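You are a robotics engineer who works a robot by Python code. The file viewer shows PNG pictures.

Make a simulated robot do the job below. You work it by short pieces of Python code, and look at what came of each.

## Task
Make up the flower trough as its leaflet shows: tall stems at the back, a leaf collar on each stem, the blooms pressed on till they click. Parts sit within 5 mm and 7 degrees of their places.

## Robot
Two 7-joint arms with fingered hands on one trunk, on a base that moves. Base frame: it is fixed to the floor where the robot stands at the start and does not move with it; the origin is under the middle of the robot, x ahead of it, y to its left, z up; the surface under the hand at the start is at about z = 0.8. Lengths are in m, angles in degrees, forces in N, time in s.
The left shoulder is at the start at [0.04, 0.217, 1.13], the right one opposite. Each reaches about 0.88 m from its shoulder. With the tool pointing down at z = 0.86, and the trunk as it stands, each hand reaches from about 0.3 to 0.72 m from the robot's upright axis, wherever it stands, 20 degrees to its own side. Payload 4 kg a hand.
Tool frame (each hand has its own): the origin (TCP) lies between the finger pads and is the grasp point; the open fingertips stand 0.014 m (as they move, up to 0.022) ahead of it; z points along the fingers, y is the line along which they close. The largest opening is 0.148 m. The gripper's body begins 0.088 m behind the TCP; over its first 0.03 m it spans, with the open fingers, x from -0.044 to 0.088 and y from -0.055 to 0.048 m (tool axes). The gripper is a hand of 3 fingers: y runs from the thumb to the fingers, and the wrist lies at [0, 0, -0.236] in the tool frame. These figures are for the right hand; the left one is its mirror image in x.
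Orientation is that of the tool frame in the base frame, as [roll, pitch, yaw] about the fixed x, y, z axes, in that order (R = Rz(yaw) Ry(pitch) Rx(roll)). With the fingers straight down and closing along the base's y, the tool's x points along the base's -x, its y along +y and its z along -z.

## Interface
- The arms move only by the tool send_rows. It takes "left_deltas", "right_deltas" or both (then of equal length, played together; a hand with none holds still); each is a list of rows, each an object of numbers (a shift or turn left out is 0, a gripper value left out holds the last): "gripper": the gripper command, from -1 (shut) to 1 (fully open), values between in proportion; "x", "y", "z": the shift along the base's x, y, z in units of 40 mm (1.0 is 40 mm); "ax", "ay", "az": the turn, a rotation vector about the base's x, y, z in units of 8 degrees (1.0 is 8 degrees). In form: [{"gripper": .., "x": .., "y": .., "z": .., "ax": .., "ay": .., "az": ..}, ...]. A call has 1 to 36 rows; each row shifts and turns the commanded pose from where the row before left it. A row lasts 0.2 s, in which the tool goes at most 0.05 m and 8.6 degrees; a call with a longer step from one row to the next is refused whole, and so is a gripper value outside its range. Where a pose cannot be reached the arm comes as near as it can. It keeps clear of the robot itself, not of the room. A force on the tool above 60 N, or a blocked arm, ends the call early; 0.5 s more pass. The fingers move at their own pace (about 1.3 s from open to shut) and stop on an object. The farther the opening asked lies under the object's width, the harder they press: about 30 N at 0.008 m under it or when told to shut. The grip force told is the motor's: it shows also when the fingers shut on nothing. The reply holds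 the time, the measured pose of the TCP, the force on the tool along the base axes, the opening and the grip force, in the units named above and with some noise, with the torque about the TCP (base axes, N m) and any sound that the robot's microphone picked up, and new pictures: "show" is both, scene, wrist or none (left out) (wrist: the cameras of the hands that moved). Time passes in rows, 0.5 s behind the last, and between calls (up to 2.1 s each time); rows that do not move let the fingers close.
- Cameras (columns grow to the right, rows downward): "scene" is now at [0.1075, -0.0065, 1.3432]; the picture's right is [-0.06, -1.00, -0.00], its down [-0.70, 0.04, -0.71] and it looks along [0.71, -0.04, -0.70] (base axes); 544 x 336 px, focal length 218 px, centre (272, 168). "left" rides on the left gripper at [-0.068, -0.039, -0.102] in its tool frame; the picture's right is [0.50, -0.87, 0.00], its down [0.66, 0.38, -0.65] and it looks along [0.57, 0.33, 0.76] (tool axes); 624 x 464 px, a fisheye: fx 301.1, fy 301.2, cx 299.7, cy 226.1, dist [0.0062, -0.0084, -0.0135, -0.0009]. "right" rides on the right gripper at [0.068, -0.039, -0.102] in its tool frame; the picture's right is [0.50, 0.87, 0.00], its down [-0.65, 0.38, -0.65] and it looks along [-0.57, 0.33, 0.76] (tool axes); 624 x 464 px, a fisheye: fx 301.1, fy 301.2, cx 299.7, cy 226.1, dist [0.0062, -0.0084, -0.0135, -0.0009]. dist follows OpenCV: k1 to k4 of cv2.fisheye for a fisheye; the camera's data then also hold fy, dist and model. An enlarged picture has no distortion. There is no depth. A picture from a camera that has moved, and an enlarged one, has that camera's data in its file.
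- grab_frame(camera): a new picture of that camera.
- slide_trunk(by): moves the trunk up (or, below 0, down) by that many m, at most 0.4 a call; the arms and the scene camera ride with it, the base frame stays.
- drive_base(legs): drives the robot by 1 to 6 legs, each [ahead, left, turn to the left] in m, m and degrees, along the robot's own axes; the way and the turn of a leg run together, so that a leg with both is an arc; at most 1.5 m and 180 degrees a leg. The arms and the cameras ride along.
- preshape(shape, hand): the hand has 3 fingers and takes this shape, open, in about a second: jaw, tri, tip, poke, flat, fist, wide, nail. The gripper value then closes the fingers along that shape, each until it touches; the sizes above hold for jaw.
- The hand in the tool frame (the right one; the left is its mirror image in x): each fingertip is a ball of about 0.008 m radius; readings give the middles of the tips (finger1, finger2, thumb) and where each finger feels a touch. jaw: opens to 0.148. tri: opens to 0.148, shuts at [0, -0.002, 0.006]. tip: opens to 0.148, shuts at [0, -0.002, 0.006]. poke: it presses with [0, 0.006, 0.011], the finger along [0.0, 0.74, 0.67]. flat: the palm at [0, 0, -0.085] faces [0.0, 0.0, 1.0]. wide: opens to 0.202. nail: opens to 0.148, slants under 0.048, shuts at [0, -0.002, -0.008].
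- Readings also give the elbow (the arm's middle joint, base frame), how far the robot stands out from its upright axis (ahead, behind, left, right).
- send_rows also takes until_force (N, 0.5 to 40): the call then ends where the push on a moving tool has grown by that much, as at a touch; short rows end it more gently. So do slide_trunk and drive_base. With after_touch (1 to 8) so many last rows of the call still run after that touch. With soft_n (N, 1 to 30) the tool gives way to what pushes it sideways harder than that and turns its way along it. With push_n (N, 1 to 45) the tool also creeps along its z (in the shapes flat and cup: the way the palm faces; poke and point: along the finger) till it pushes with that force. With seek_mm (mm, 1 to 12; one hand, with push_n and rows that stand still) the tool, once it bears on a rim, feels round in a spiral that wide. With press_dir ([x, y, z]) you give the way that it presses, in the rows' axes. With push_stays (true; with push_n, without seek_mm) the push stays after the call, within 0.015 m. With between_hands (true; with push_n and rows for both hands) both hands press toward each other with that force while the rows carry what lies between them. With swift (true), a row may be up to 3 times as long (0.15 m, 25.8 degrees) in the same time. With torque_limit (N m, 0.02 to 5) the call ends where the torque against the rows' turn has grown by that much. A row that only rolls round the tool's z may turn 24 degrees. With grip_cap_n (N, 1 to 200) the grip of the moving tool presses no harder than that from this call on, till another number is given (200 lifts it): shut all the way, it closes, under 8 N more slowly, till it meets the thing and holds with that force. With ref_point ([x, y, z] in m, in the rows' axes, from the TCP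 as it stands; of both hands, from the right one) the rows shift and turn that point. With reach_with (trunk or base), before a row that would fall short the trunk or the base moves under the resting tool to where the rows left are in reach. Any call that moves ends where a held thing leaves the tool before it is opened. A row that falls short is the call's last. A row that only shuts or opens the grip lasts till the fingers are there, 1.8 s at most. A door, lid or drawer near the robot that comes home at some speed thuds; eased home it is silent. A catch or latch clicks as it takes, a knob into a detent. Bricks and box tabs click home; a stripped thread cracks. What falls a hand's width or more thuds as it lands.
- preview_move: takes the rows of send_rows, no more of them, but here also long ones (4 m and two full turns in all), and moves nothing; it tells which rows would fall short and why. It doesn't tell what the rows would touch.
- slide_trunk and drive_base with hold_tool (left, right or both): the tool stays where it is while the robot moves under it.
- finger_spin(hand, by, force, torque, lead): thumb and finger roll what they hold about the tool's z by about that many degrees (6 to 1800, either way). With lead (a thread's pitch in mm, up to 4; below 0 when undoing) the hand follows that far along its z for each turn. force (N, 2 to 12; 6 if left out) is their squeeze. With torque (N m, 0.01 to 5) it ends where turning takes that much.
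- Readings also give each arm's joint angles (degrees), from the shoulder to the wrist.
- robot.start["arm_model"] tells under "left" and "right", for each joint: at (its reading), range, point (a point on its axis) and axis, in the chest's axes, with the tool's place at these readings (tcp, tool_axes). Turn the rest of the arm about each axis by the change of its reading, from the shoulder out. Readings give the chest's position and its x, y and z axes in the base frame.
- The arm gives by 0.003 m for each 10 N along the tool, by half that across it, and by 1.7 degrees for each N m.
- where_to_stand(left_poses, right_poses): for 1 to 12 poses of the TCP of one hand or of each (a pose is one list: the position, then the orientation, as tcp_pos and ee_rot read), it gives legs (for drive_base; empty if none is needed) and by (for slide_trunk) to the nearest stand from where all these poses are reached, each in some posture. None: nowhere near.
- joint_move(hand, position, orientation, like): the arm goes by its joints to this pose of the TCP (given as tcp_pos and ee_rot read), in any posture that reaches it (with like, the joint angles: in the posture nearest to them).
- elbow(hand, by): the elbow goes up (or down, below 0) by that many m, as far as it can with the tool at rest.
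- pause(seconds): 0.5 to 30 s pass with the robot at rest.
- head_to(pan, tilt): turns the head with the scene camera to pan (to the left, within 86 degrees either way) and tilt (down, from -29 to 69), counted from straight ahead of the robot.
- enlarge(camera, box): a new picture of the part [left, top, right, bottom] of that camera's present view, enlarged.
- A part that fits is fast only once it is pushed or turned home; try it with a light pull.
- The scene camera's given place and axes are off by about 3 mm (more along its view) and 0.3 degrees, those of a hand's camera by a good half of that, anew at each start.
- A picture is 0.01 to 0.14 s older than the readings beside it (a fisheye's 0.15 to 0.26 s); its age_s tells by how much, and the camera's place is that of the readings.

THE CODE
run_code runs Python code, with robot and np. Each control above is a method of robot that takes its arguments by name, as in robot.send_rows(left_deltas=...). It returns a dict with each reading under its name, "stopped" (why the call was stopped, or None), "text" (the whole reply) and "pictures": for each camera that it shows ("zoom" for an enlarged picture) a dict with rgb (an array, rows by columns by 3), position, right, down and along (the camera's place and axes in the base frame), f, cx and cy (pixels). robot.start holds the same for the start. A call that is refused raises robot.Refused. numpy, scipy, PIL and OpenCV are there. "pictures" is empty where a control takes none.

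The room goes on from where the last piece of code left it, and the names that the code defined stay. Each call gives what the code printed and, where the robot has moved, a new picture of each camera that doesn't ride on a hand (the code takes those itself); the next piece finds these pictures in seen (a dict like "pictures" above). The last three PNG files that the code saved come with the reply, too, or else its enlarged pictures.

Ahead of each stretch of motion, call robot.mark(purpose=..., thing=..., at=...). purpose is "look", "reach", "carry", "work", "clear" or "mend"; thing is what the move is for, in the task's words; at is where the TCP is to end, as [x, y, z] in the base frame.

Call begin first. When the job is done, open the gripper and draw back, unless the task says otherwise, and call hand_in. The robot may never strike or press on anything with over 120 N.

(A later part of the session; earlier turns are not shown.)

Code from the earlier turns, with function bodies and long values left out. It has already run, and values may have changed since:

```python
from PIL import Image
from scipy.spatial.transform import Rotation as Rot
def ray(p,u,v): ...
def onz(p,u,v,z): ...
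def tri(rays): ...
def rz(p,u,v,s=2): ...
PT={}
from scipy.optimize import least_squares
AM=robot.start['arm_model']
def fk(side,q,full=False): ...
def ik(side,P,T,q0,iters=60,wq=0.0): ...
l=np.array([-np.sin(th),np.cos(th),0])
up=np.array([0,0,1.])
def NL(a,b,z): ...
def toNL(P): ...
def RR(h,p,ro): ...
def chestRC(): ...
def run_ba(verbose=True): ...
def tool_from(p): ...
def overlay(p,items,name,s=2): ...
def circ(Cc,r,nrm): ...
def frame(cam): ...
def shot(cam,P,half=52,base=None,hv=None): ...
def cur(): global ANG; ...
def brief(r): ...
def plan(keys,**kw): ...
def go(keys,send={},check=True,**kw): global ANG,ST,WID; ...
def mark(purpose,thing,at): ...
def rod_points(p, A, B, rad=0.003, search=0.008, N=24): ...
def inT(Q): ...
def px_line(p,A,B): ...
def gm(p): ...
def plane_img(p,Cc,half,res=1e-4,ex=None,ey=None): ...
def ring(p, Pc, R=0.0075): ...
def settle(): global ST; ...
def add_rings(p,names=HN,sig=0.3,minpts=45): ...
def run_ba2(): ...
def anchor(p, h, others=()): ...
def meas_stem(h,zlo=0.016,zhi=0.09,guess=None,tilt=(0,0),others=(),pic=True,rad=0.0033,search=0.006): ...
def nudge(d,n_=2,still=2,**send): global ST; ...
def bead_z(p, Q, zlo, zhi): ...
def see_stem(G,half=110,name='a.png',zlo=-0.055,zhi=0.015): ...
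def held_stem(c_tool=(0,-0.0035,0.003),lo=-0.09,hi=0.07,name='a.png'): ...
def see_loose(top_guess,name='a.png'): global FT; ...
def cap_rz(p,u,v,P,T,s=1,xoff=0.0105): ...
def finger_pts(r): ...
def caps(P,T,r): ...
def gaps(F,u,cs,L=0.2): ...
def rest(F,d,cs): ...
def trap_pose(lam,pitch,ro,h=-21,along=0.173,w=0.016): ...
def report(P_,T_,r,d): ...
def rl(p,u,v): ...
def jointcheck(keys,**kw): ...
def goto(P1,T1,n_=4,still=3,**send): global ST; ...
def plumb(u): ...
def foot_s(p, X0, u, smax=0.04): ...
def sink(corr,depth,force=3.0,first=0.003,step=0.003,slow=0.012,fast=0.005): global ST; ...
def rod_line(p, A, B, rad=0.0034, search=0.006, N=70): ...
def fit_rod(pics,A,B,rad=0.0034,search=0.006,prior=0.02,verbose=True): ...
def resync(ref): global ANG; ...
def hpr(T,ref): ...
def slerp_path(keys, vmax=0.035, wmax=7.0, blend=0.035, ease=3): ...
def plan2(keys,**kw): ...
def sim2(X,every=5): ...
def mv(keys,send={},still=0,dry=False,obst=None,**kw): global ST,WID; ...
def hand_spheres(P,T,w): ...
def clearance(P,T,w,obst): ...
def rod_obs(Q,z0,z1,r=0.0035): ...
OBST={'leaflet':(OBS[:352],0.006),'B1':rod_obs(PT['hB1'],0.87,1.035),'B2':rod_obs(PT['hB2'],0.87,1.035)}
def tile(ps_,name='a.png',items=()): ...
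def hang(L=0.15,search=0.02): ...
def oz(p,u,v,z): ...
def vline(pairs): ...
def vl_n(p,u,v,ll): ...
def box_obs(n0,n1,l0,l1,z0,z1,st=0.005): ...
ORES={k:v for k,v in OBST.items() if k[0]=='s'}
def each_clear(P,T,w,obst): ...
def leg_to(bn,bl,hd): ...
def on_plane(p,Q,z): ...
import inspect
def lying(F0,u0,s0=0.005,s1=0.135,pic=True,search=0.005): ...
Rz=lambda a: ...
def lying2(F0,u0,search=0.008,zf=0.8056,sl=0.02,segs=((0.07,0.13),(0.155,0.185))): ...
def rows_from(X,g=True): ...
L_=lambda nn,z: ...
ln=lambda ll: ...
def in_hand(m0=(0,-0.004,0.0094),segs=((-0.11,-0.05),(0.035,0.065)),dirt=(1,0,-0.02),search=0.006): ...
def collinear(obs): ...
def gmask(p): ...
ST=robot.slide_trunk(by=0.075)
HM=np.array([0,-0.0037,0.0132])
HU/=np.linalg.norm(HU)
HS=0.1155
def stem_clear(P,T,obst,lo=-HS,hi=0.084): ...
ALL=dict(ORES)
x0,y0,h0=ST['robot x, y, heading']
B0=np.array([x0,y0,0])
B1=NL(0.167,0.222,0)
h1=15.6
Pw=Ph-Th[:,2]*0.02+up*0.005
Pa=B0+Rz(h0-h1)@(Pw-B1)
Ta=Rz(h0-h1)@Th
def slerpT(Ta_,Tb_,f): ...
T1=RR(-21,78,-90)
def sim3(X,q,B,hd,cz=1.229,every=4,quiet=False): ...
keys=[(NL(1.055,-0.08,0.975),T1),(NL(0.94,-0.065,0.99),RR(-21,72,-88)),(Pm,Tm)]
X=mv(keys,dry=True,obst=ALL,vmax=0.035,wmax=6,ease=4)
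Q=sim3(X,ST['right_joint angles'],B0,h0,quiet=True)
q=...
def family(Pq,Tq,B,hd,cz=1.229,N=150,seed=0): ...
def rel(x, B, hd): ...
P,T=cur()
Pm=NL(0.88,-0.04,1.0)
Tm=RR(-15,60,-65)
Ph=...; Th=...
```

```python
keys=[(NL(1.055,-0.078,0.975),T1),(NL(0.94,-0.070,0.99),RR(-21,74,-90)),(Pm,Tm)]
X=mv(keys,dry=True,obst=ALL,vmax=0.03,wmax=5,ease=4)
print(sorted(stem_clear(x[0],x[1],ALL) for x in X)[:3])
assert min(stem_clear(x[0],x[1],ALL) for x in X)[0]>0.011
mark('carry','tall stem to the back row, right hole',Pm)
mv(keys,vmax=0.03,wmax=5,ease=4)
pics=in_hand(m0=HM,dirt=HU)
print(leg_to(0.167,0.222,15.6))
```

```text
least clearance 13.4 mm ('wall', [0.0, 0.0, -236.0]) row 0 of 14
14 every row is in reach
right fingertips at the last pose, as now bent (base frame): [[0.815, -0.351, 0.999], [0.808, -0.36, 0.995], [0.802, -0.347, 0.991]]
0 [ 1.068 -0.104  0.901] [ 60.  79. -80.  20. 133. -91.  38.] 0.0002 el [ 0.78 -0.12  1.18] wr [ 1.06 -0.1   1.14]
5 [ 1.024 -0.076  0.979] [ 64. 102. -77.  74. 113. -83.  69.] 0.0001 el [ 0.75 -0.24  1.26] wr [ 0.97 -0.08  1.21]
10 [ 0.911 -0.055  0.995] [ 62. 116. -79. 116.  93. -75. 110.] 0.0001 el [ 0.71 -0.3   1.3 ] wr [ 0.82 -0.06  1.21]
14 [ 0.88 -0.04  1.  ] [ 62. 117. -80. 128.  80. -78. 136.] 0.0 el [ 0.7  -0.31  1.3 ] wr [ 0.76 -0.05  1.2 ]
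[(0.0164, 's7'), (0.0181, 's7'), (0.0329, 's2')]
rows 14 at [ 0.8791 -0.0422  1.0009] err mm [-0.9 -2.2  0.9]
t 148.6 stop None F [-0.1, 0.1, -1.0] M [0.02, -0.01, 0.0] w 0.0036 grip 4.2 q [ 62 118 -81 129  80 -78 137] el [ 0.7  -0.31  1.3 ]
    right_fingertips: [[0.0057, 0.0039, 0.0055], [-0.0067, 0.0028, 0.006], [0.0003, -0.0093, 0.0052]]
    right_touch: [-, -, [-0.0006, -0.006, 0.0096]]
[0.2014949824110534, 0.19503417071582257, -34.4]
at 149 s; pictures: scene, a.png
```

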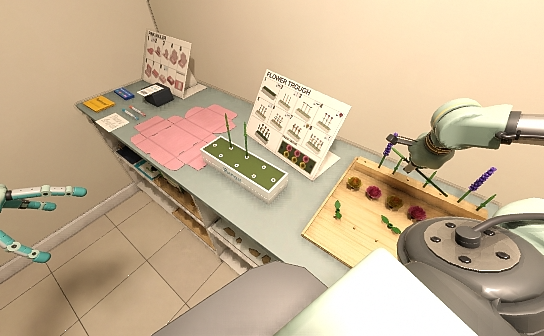

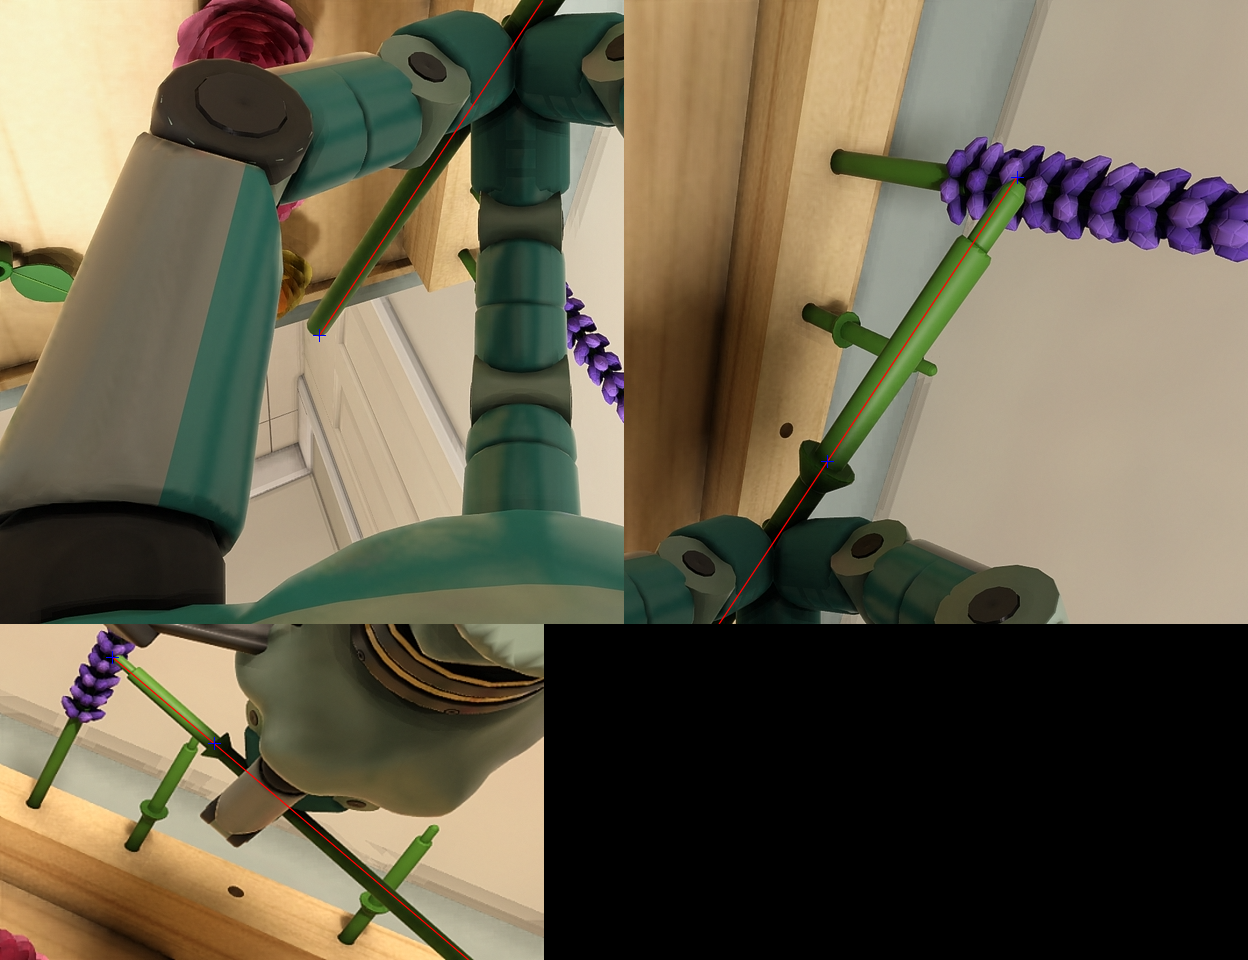

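```python
mark('carry','tall stem to the back row, right hole',Pm)
ST=robot.drive_base(legs=[leg_to(0.167,0.222,15.6)],hold_tool='right'); brief(ST)
print(ST['robot x, y, heading'],ST['chest position'],ST['left_tcp_pos'])
pics=in_hand(m0=HM,dirt=HU)
P,T=cur(); print(toNL(P))
for hd in (20,30,40):
    Th=RR(hd,0,0); Th=plumb(Th@HU)@Th; Ph=PT['hB3']+up*(0.02+HS)-Th@HM
    X2=slerp_path([(P,T,0),(Ph+up*0.02-l*0.08,Th,0),(Ph,Th,0),(Ph-up*0.056,Th,0)],vmax=0.035,wmax=6)
    print(hd,robot.preview_move(right_deltas=rows_from(X2,False))['text'])
```

```text
t 155.0 stop None F [0.3, -0.2, -0.2] M [0.03, -0.03, 0.02] w 0.0036 grip 3.7 q [ 65  97 -72 104  90 -70  89] el [ 0.54 -0.23  1.25]
    right_fingertips: [[0.0057, 0.0039, 0.0055], [-0.0067, 0.0028, 0.006], [0.0003, -0.0093, 0.0052]]
    right_touch: [-, -, [0.0, -0.0056, 0.0093]]
[0.2358, 0.1479, 15.4] [0.2401, 0.1495, 1.2273] [0.7361, 0.5052, 1.0138]
[ 0.8785 -0.0455  1.0009]
20 right hand would fall short: row 10, 11, 12, 13, 14, 15, 16, 17, 18, 19 (row 10: joint 3, 7 at its end (1 is at the shoulder); short by 0.011 m and 2.0 degrees; another posture of the arm reaches the last pose; with reach_with the robot looks for a place from which the rows are in reach)
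right fingertips at the last pose, as now bent (base frame): [[0.788, 0.094, 0.953], [0.789, 0.096, 0.941], [0.784, 0.107, 0.947]]
30 right hand would fall short: row 11, 12, 13, 14, 15, 16, 17, 18, 19 (row 11: joint 3, 7 at its end (1 is at the shoulder); short by 0.019 m and 4.0 degrees; another posture of the arm reaches the last pose; with reach_with the robot looks for a place from which the rows are in reach)
right fingertips at the last pose, as now bent (base frame): [[0.79, 0.094, 0.953], [0.791, 0.095, 0.941], [0.783, 0.106, 0.947]]
40 right hand would fall short: row 12, 13, 14, 15, 16, 17, 18, 19 (row 12: joint 3, 7 at its end (1 is at the shoulder); short by 0.028 m and 6.0 degrees; another posture of the arm reaches the last pose; with reach_with the robot looks for a place from which the rows are in reach)
right fingertips at the last pose, as now bent (base frame): [[0.792, 0.093, 0.953], [0.792, 0.094, 0.941], [0.783, 0.104, 0.947]]
at 155 s; pictures: scene, a.png
```

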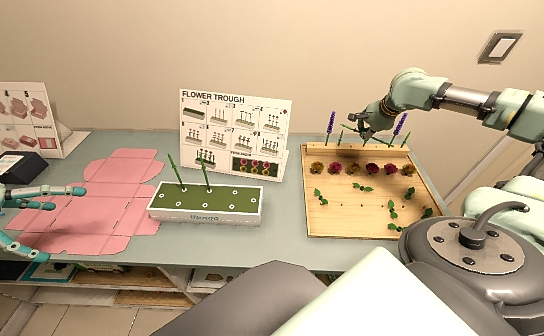

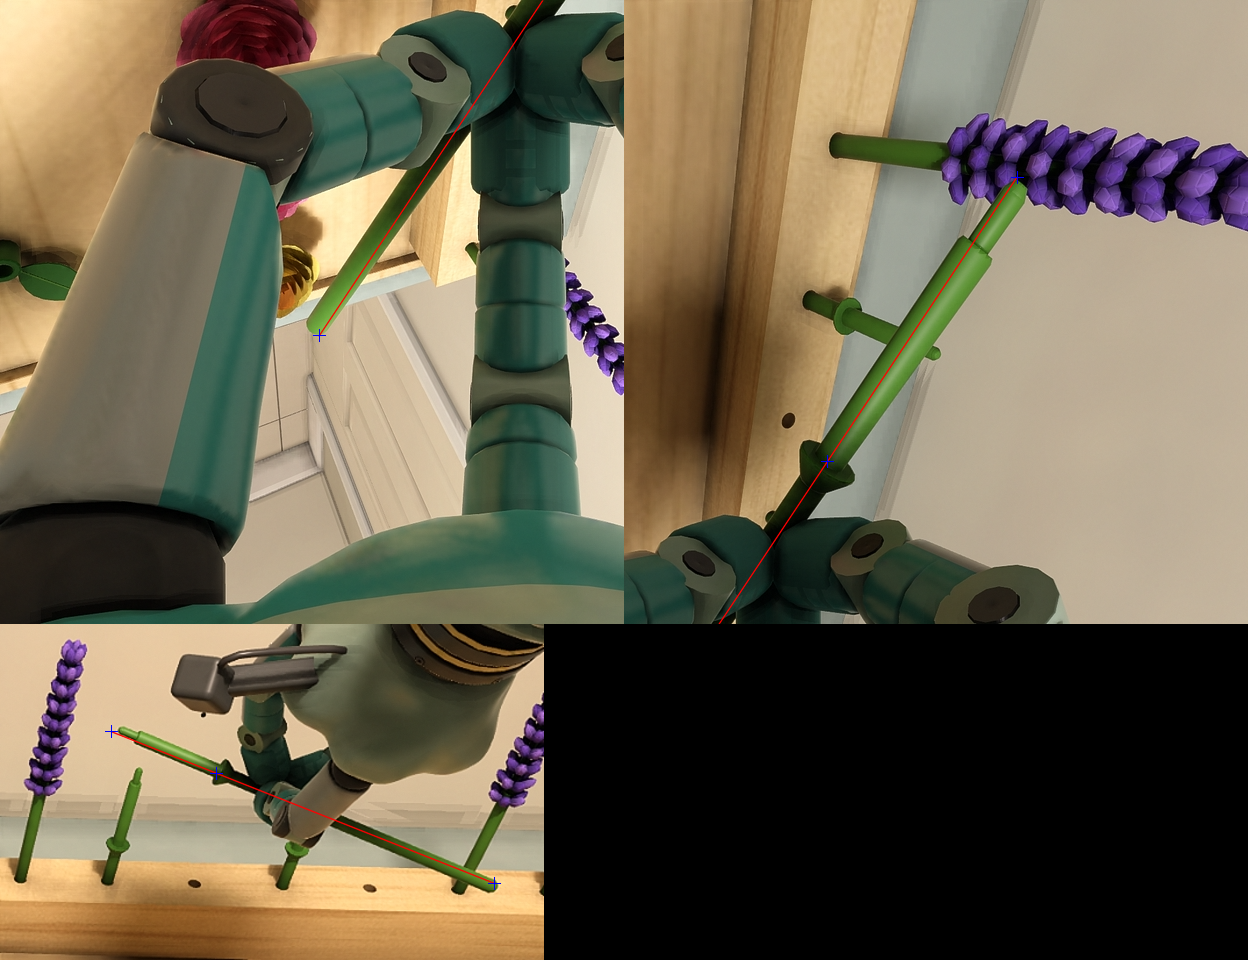

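```python
P,T=cur(); q0=np.array(ST['right_joint angles'],float); C,Rb=chestRC()
Bc=np.array(ST['robot x, y, heading'][:2]+[0]); hc=ST['robot x, y, heading'][2]
def hover(hd,dz=0.02):
    Th=RR(hd,0,0); Th=plumb(Th@HU)@Th; return PT['hB3']+up*(dz+HS)-Th@HM,Th
for hd in (25,35):
  Ph,Th=hover(hd)
  for mid in ([(NL(0.84,-0.02,1.02),RR(-17,10,-10))],[(NL(0.84,-0.02,1.02),RR(10,10,-40))],[(NL(0.84,0.0,1.02),RR(30,10,-60))],[(NL(0.85,0.02,1.02),RR(-10,5,-70))],[(NL(0.82,0.1,1.02),RR(0,0,-60)),(NL(0.73,0.26,1.02),RR(10,0,-30))]):
    X2=slerp_path([(P,T,0)]+[(a,b,0) for a,b in mid]+[(Ph+up*0.02-l*0.06,Th,0),(Ph,Th,0),(Ph-up*0.056,Th,0)],vmax=0.04,wmax=8)
    Q=sim3(X2,q0,Bc,hc,quiet=True)
    print(hd,len(X2),max(e for q,e in Q).round(3),np.round(Q[-1][0]),robot.preview_move(right_deltas=rows_from(X2,False)[:36])['text'].split('\n')[0][:110])
# joint-space way
Ph,Th=hover(25,0.035); Pw=Ph-Th[:,2]*0.02
f=family(Pw,Th,Bc,hc,cz=C[2],N=120); f=f[(f[:,5]<0)&(f[:,6]>0)]; print(np.round(f[np.argsort(f[:,1])]).astype(int)[::3])
```

```text
25 24 0.113 [  0.  35. -31. 122. -30. -41. 169.] right hand would fall short: row 12, 13, 14, 15, 16, 17, 18, 19, 20, 21, 22, 23 (row 12: joint 2, 3 at its end
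25 22 0.112 [  0.  35. -31. 122. -30. -41. 169.] right hand would fall short: row 12, 13, 14, 15, 16, 17, 18, 19, 20, 21 (row 12: joint 2, 3 at its end (1 is a
25 23 0.0 [  53.   52. -106.  122.  102.   89.   -4.] every row is in reach
25 22 0.11 [  0.  35. -31. 122. -30. -41. 169.] right hand would fall short: row 10, 11, 12, 13, 14, 15, 16, 17, 18, 19, 20, 21 (row 10: joint 3, 7 at its end
25 22 0.113 [  0.  35. -31. 122. -30. -41. 169.] right hand would fall short: row 8, 9, 10, 11, 12, 13, 14, 17, 18, 19, 20, 21 (row 8: joint 7 at its end (1 is
35 24 0.098 [ -0.  40. -28. 120. -27. -24. 164.] right hand would fall short: row 12, 13, 14, 15, 16, 17, 18, 19, 20, 21, 22, 23 (row 12: joint 2, 3 at its end
35 22 0.098 [ -0.  40. -28. 120. -27. -24. 164.] right hand would fall short: row 13, 14, 15, 16, 17, 18, 19, 20, 21 (row 13: joint 2, 3 at its end (1 is at th
35 23 0.0 [  53.   57. -104.  120.  102.   70.   11.] every row is in reach
35 23 0.097 [ -0.  40. -28. 120. -27. -24. 164.] right hand would fall short: row 11, 12, 13, 14, 15, 16, 17, 18, 19, 20, 21, 22 (row 11: joint 3, 7 at its end
35 23 0.1 [ -0.  40. -28. 120. -27. -24. 164.] right hand would fall short: row 9, 10, 11, 12, 13, 14, 19, 20, 21, 22 (row 9: joint 3, 7 at its end (1 is at 
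[[  0 -20  22 136  56 -68  64]
 [  0 -20  22 136  56 -68  64]
 [ -1 -18  20 136  54 -65  66]
 [ -2 -14  17 136  51 -62  70]
 [ -3  24 -14 136   4 -47 132]
 [ -1  30 -19 136  -4 -50 144]
 [  5  41 -33 136 -14 -56 166]
 [  6  42 -34 136 -14 -57 168]]
at 155 s; pictures: scene
```

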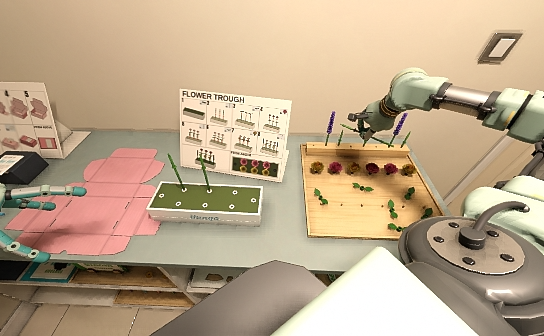

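```python
def jpath(q0,q1,N):
    C,Rb=chestRC(); out=[]
    for f in np.linspace(0,1,N+1):
        p,t=fk('right',q0+(q1-q0)*f)[:2]; out.append((C+Rb@p,Rb@t))
    return out
def branch(Pq,Tq,qs):
    C,Rb=chestRC(); return ik('right',Rb.T@(Pq-C),Rb.T@Tq,np.array(qs,float),iters=200)
def rates(X,q0):
    C,Rb=chestRC(); q=np.array(q0,float); Q=[];E=[]
    for x in X:
        q,e=ik('right',Rb.T@(x[0]-C),Rb.T@x[1],q); Q.append(q); E.append(e)
    Q=np.array(Q); return Q,np.abs(np.diff(Q,axis=0)).max(0),max(E)
P,T=cur()
for hd in (30,40):
    Ph,Th=hover(hd,0.02)
    q1,e=branch(Ph,Th,[62,70,-100,122,100,60,20]); print(hd,np.round(q1),e)
    J=jpath(q0,q1,6)
    for p_,t_ in J: print('  ',toNL(p_).round(3),hpr(t_,(0,30,-40)).round(),'foot',toNL(p_+t_@(HM-HU*HS)).round(3))
```

```text
30 [  57.   58. -101.  131.  112.   78.   -5.] 0.00010468818014125224
   [ 0.875 -0.047  1.003] [-15.  60. -64.] foot [ 0.848 -0.153  0.964]
   [0.841 0.11  0.975] [ 29.  51. -35.] foot [0.848 0.019 0.903]
   [0.788 0.235 0.984] [ 50.  34. -23.] foot [0.813 0.176 0.886]
   [0.741 0.317 1.013] [ 56.  16. -18.] foot [0.769 0.294 0.902]
   [0.714 0.361 1.038] [ 53.   2. -13.] foot [0.739 0.365 0.924]
   [0.705 0.375 1.038] [42. -4. -6.] foot [0.722 0.391 0.924]
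   [0.698 0.368 1.003] [30.  1.  0.] foot [0.703 0.381 0.888]
40 [  60.   63. -103.  126.  110.   59.   12.] 0.00012030364572099657
   [ 0.875 -0.047  1.003] [-15.  60. -64.] foot [ 0.848 -0.153  0.964]
   [0.845 0.089 0.972] [ 25.  54. -37.] foot [ 0.846 -0.005  0.903]
   [0.799 0.202 0.97 ] [ 46.  40. -23.] foot [0.815 0.134 0.877]
   [0.755 0.285 0.987] [ 55.  24. -16.] foot [0.775 0.246 0.879]
   [0.723 0.336 1.008] [ 55.  11. -11.] foot [0.74  0.325 0.893]
   [0.707 0.362 1.017] [50.  3. -6.] foot [0.718 0.369 0.901]
   [0.7   0.368 1.004] [40.  1.  0.] foot [0.703 0.381 0.888]
at 155 s; pictures: none, as the robot has not moved
```

```python
ALL['trough']=box_obs(0.62,0.735,0.29,0.64,0.872,0.872)
Ph,Th=hover(40,0.016)
keys=[(NL(0.835,0.07,1.01),J[1][1]),(NL(0.775,0.19,1.025),J[2][1]),(NL(0.73,0.28,1.03),J[3][1]),(NL(0.708,0.335,1.025),slerpT(J[4][1],Th,0.4)),(Ph,Th)]
X=mv(keys,dry=True,obst=ALL,vmax=0.032,wmax=6,ease=4)
Q,rt,e=rates(X,q0); print(np.round(Q).astype(int)); print(rt.round(),e)
print(sorted(stem_clear(x[0],x[1],ALL) for x in X)[:6])
```

```text
least clearance 75.7 mm ('B2', [-0.0, -8.0, 6.0]) row 20 of 20
20 every row is in reach
right fingertips at the last pose, as now bent (base frame): [[0.792, 0.093, 1.005], [0.792, 0.094, 0.993], [0.783, 0.104, 0.999]]
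0 [ 0.878 -0.046  1.001] [ 65.  96. -72. 102.  90. -70.  89.] 0.0001 el [ 0.54 -0.22  1.24] wr [ 0.76 -0.06  1.21]
5 [0.839 0.058 1.009] [ 66.  96. -74. 109.  98. -55.  76.] 0.0 el [ 0.54 -0.23  1.24] wr [ 0.74 -0.03  1.2 ]
10 [0.77  0.2   1.025] [ 65.  91. -77. 120.  98. -32.  70.] 0.0001 el [ 0.56 -0.21  1.22] wr [0.7  0.03 1.17]
15 [0.716 0.315 1.027] [ 15.  73. -35. 126.  25. -13. 128.] 0.0 el [ 0.58 -0.17  1.12] wr [0.65 0.1  1.08]
20 [0.7   0.368 0.999] [  1.  41. -19. 126.  10. -25. 132.] 0.0002 el [ 0.49 -0.1   0.95] wr [0.59 0.16 1.  ]
[[ 65  96 -72 102  90 -70  89]
 [ 65  96 -72 103  90 -69  88]
 [ 65  96 -72 104  92 -67  87]
 [ 65  96 -73 106  93 -64  84]
 [ 66  96 -73 108  96 -60  80]
 [ 66  96 -74 109  98 -55  76]
 [ 66  95 -74 111 100 -51  74]
 [ 66  95 -75 114 100 -47  73]
 [ 66  94 -76 116 100 -42  72]
 [ 66  93 -76 118 100 -38  71]
 [ 65  91 -77 120  98 -32  70]
 [ 64  89 -79 121  94 -25  71]
 [ 63  87 -80 123  86 -17  74]
 [ 57  84 -77 124  65 -10  92]
 [ 30  80 -51 125  36 -10 118]
 [ 15  73 -35 126  25 -13 128]
 [  8  65 -27 126  19 -16 131]
 [  4  56 -23 127  16 -20 132]
 [  2  48 -21 126  13 -23 132]
 [  1  44 -19 126  11 -24 132]
 [  1  41 -19 126  10 -25 132]]
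[27.  9. 27.  2. 28.  7. 26.] 0.00019587385667595449
[(0.0079, 'trough'), (0.0104, 'trough'), (0.0159, 'trough'), (0.0241, 'trough'), (0.0324, 'trough'), (0.0361, 'trough')]
at 155 s; pictures: scene
```

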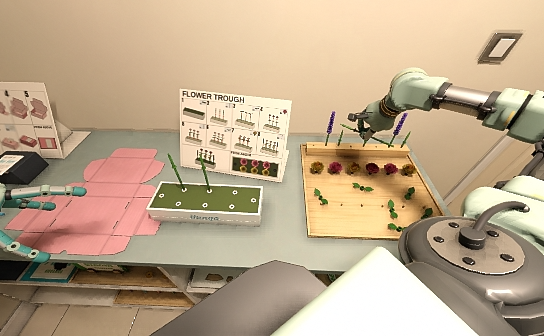

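```python
def wrist_path(posfun,qa,qb,fs):
    # wrist joints go linearly from qa to qb; the shoulder and elbow joints carry the TCP along posfun
    C,Rb=chestRC(); q=np.array(qa,float); out=[]; Q=[]
    for f in fs:
        q[4:]=qa[4:]+(qb[4:]-qa[4:])*f; tgt=Rb.T@(posfun(f)-C)
        for _ in range(40):
            p,t,pts,axs=fk('right',q,True); e=tgt-p
            if np.linalg.norm(e)<2e-5: break
            Jp=np.cross(axs,p-pts).T[:,:4]; q[:4]+=np.degrees(Jp.T@np.linalg.solve(Jp@Jp.T+1e-5*np.eye(3),e))
        out.append((C+Rb@p,Rb@t,None)); Q.append(q.copy())
    return out,np.array(Q)
from scipy.interpolate import CubicSpline
P,T=cur(); qa,_=branch(P,T,q0)
Ph,Th=hover(40,0.016)
cs=CubicSpline([0,0.25,0.5,0.75,1],[P,NL(0.835,0.07,1.01),NL(0.77,0.195,1.03),NL(0.72,0.305,1.035),Ph],bc_type='natural')
N=22; v=np.minimum(1,np.minimum(np.arange(1,N+1),np.arange(N,0,-1))/4.); fs=np.r_[0,np.cumsum(v)/v.sum()]
qb=q1.copy()
for it in range(8):
    X,Qw=wrist_path(cs,qa,qb,fs)
    # correct the wrist's end so that the last pose is the wanted one with this elbow
    def g(w):
        qq=Qw[-1].copy(); qq[4:]=w; return Rot.from_matrix(Th@(chestRC()[1]@fk('right',qq)[1]).T).as_rotvec()
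    qb[4:]=least_squares(g,qb[4:]).x
print(np.round(Qw[[0,11,-1]]), np.degrees(Rot.from_matrix(Th@X[-1][1].T).magnitude()))
X[0]=(P,T,None); X[-1]=(Ph,Th,None)
Q,rt,e=rates(X,q0); print(np.round(Q).astype(int)[::2]); print(rt.round(),e)
print(sorted(stem_clear(x[0],x[1],ALL) for x in X)[:6], min(clearance(x[0],x[1],0.002,ALL) for x in X))
rows=rows_from(X,False); print(max(np.hypot(np.hypot(r['x'],r['y']),r['z'])*40 for r in rows),max(np.hypot(np.hypot(r['ax'],r['ay']),r['az'])*8 for r in rows))
print(robot.preview_move(right_deltas=rows)['text'])
```

```text
[[ 65.  96. -72. 102.  90. -70.  89.]
 [ 58.  94. -79. 121. 101.  -8.  49.]
 [ 49.  64. -90. 126. 112.  53.  10.]] 0.004632996483272395
[[ 65  96 -72 102  90 -70  89]
 [ 65  97 -73 104  91 -65  86]
 [ 65  98 -75 107  93 -54  79]
 [ 66  99 -78 111  95 -42  70]
 [ 66  98 -81 115  97 -29  62]
 [ 66  96 -85 119  99 -16  54]
 [ 65  92 -88 122  98  -2  49]
 [ 63  86 -91 124 103  12  38]
 [ 60  79 -93 125 105  26  30]
 [ 57  72 -95 126 108  40  22]
 [ 54  66 -95 126 110  51  14]
 [ 53  64 -95 126 111  55  11]]
[2. 4. 2. 2. 3. 7. 6.] 0.00019440203571849455
[(0.0079, 'trough'), (0.0102, 'trough'), (0.0149, 'trough'), (0.0217, 'trough'), (0.0301, 'trough'), (0.0375, 'trough')] (0.07532362149583847, 'B2', [0.0, -9.0, 6.0])
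30.50718206187654 5.743233952283902
every row is in reach
right fingertips at the last pose, as now bent (base frame): [[0.792, 0.093, 1.005], [0.792, 0.094, 0.993], [0.783, 0.104, 0.999]]
at 155 s; pictures: scene
```

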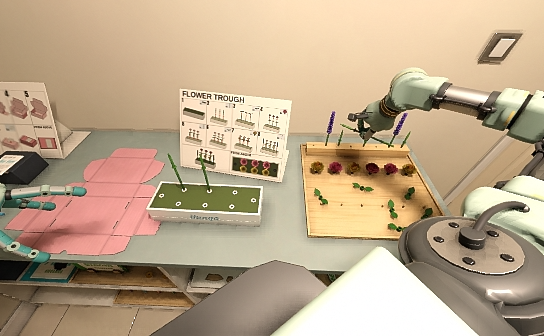

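```python
mark('carry','tall stem to the back row, right hole',Ph-up*0.052)
ST=robot.send_rows(right_deltas=rows+[{},{}]); brief(ST)
P,T=cur(); print(toNL(P),(P-Ph)*1e3)
H=PT['hB3']
off,uu,(ar,al_)=meas_stem('hB3',zlo=0.022,zhi=0.075,rad=0.0034,search=0.007)
print('foot height',foot_s(al_,H+off,uu))
```

```text
t 156.5 stop stopped in row 6 (right hand): the held thing left the tool; the commanded pose is now the measured one F [0.0, 0.9, -0.5] M [0.02, 0.03, 0.02] w 0.0 grip 3.7 q [ 63  99 -74 109  92 -52  78] el [ 0.53 -0.24  1.25]
    right_fingertips: [[0.0068, 0.0036, 0.0068], [-0.0069, 0.0039, 0.0066], [0.0001, -0.0092, 0.0076]]
    heard: thud
    stopped in row 6 (right hand): the held thing left the tool; the commanded pose is now the measured one
[0.856  0.0203 1.0059] [  20.9953 -380.2257    6.3946]
   anchors [None, array([ 0.62,  0.45, -1.01])]
    [('right', 'r3.25', 'sc0.00', 'w0.00', [0.0, 0.0]), ('left', 'r3.70', 'sc0.00', 'w0.00', [-0.0, -0.0])]
   tilt deg [0. 0.] offset at hole mm [0. 0. 0.]
foot height 0.039900000000000005
at 157 s; pictures: scene, a.png
```

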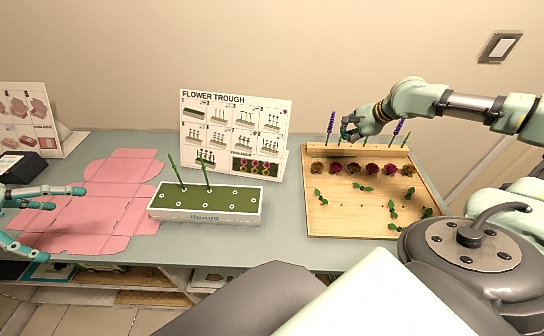

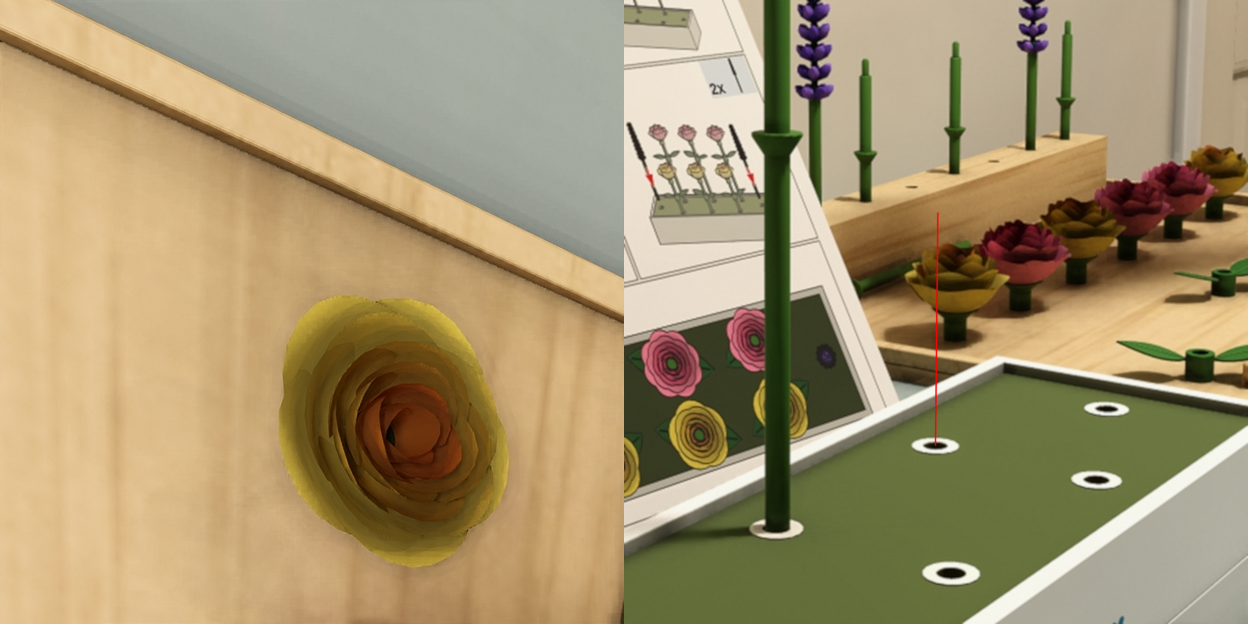

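```python
pr=frame('right'); overlay(pr,[],'a.png',2)
z=shot('scene',NL(0.85,-0.08,0.83),90); overlay(z,[],'b.png',2)
z2=shot('left',NL(0.88,-0.03,0.83),52); overlay(z2,[],None,2)
Image.fromarray(overlay(z2,[],None,2)[::-1,::-1]).save('c.png')
```

```text
at 157 s; pictures: a.png, b.png, c.png
```

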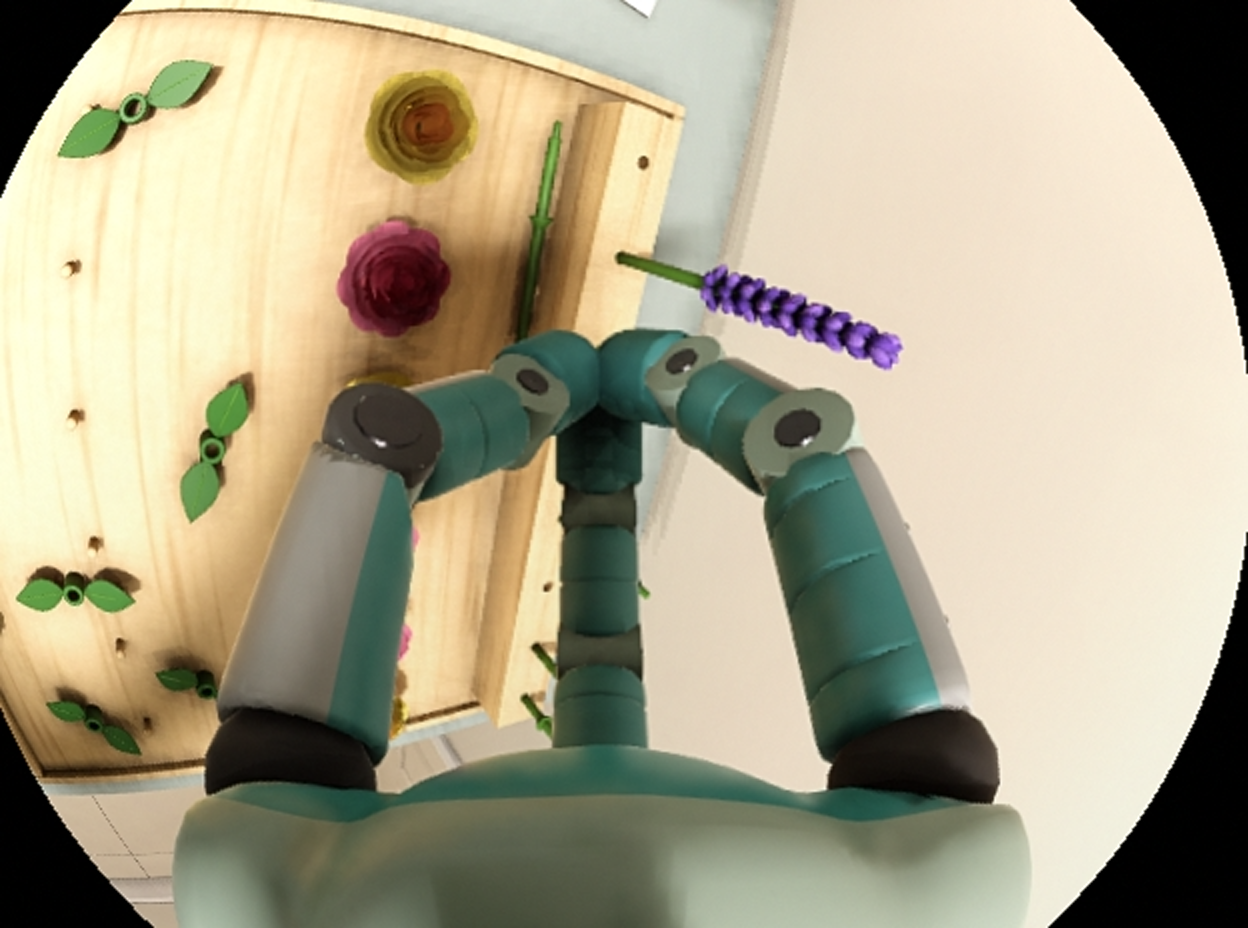

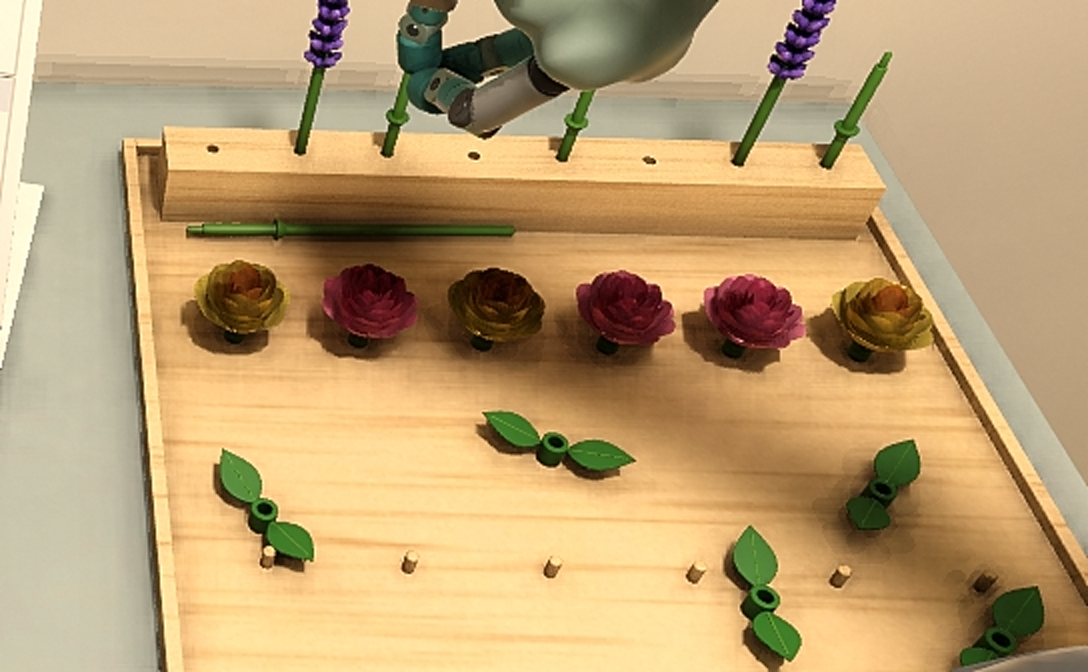

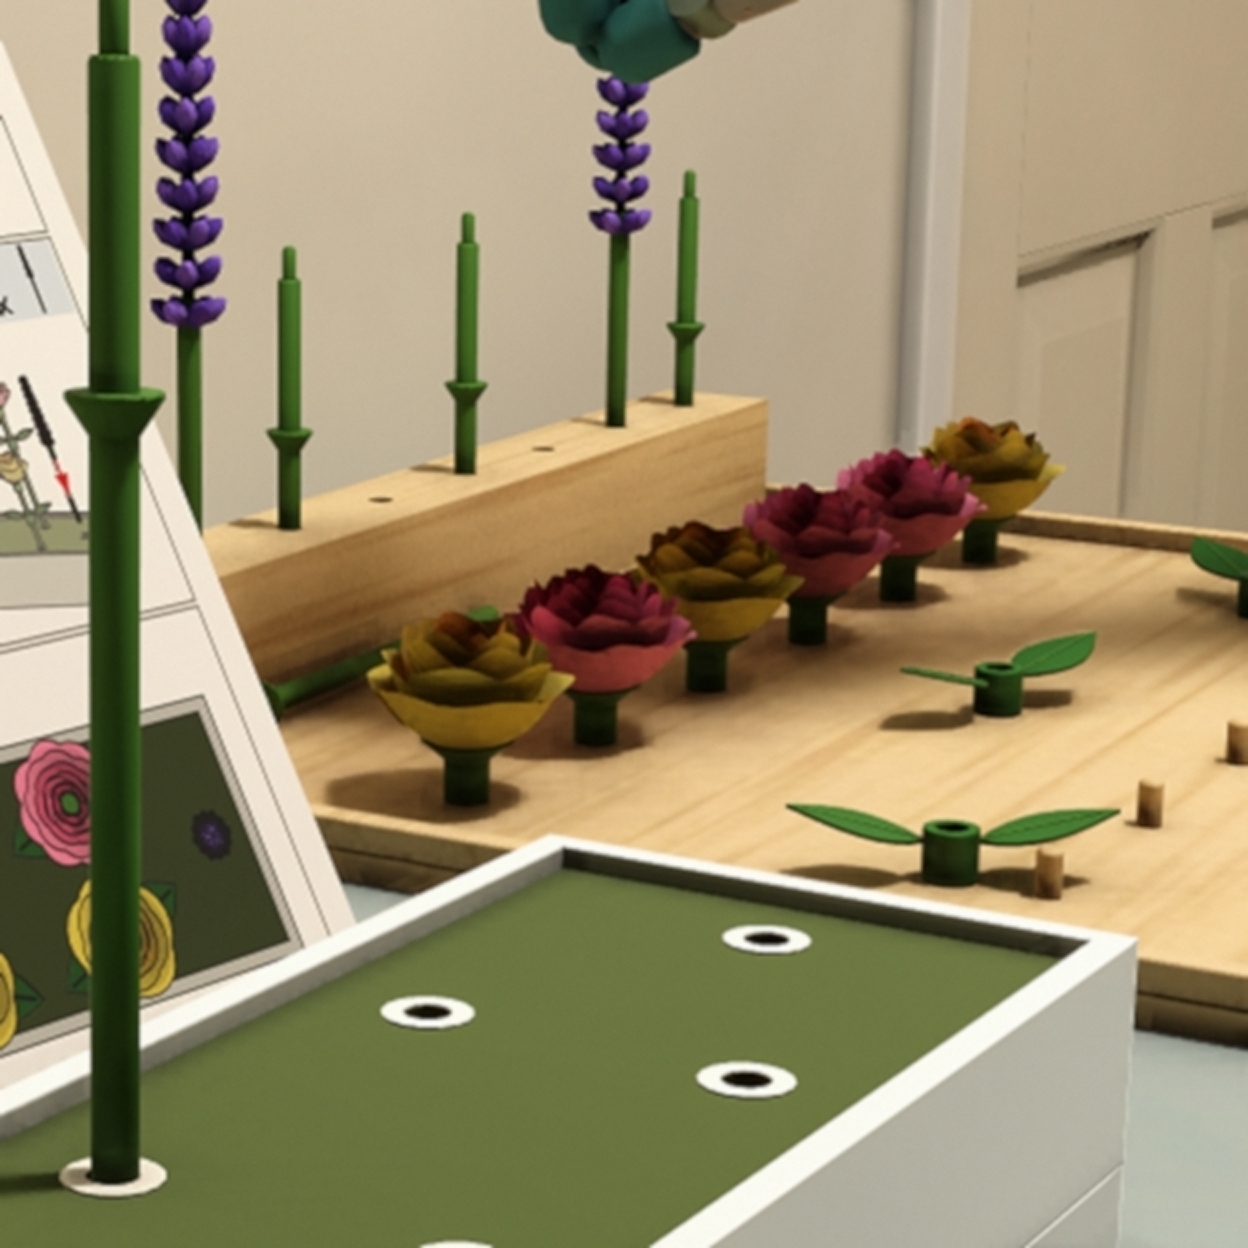

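```python
P,T=cur(); print(toNL(P),hpr(T,(0,55,-50)))
Rf=frame('right')
pa=shot('right',NL(0.94,0.06,0.815),70,Rf); pb=shot('scene',NL(0.94,0.01,0.815),40); pc=shot('left',NL(0.94,0.0,0.815),30)
tile([pa,pc,pb],items=[([NL(0.955,x,0.81) for x in (-0.1,0.12)],(255,0,0)),([NL(0.955,x,0.853) for x in (-0.1,0.12)],(0,0,255))])
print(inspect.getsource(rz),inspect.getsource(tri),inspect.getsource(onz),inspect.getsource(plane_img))
```

```text
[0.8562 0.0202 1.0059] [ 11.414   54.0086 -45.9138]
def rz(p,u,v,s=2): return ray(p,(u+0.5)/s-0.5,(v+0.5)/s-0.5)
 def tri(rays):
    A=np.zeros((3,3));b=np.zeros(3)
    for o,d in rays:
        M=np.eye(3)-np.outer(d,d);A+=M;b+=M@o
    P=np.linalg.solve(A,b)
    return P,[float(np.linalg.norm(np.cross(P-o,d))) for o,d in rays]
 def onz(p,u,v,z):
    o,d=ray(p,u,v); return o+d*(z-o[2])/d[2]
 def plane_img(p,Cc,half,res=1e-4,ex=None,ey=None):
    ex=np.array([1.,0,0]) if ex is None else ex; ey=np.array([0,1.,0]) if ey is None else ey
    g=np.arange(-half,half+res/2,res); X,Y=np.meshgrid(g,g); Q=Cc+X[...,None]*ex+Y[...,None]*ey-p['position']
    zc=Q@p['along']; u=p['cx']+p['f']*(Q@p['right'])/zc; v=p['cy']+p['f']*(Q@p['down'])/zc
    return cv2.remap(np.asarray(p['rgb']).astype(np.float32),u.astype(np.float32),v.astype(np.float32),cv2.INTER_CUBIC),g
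at 157 s; pictures: a.png
```

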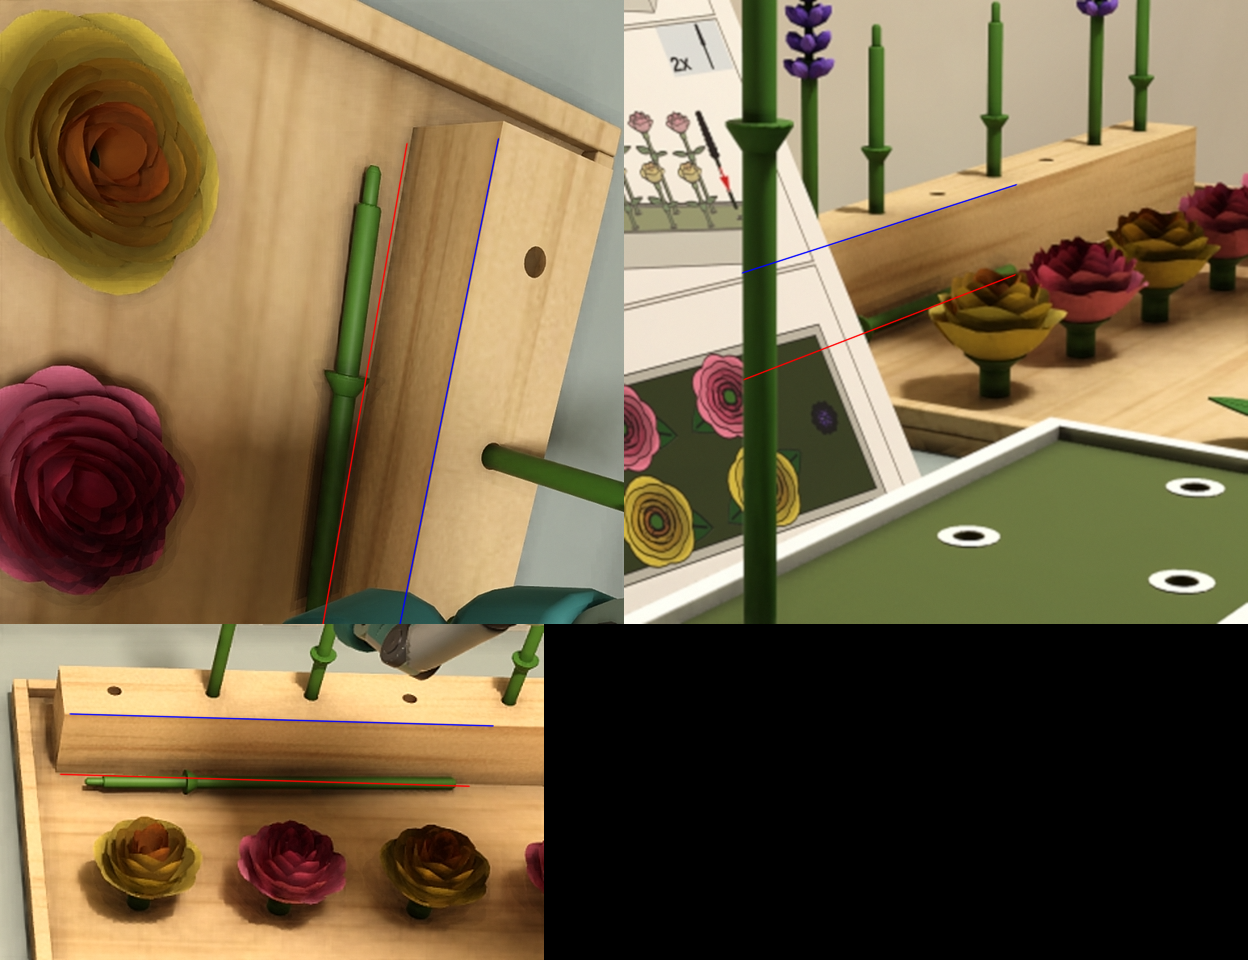

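```python
ZF=0.810
for nm,(ua,va),(ub,vb) in (('tip',(374,167),(85,782-624)),('bead',(346,377),(188,782-624)),('rack foot corner',(414,128),(56,771-624)),('rack top corner',(501,122),(64,714-624)),('s1',(535,262),(114,691-624))):
    Q_,e=tri([ray(pa,ua,va),ray(pb,ub,vb)]); print(nm,toNL(Q_),np.round(e,4))
print('tip',toNL(onz(pa,374,167,ZF+0.0074)),'bead',toNL(onz(pa,346,377,ZF+0.00635)),'corner',toNL(onz(pa,414,128,ZF)),toNL(onz(pa,501,122,0.853)),'s1',toNL(onz(pa,535,262,0.853)),'s2',toNL(onz(pa,492,456,0.853)))
print('scene foot',toNL(onz(pb,455,783-624,ZF+0.0035)),'tip',toNL(onz(pb,85,782-624,ZF+0.0074)),'bead',toNL(onz(pb,188,782-624,ZF+0.00635)),'rack',toNL(onz(pb,56,771-624,ZF)),toNL(onz(pb,520,786-624,ZF)))
pd_=shot('scene',NL(0.945,-0.075,0.815),12); pe=shot('scene',NL(0.945,0.07,0.815),12)
tile([pd_,pe])
```

```text
tip [0.9401 0.1092 0.819 ] [0.0008 0.0008]
bead [0.9417 0.0551 0.8198] [0.0012 0.0012]
rack foot corner [0.9538 0.1229 0.8137] [0.0006 0.0006]
rack top corner [0.9542 0.1231 0.8535] [0.0003 0.0003]
s1 [0.974  0.0955 0.854 ] [0.0007 0.0007]
tip [0.9416 0.1101 0.8174] bead [0.9445 0.056  0.8164] corner [0.9566 0.1241 0.81  ] [0.9549 0.1235 0.853 ] s1 [0.9755 0.0961 0.853 ] s2 [0.9755 0.0443 0.853 ]
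scene foot [ 0.953  -0.0911  0.8135] tip [0.941  0.1084 0.8174] bead [0.9446 0.0531 0.8164] rack [0.9572 0.1218 0.81  ] [ 0.956  -0.1275  0.81  ]
at 157 s; pictures: a.png
```

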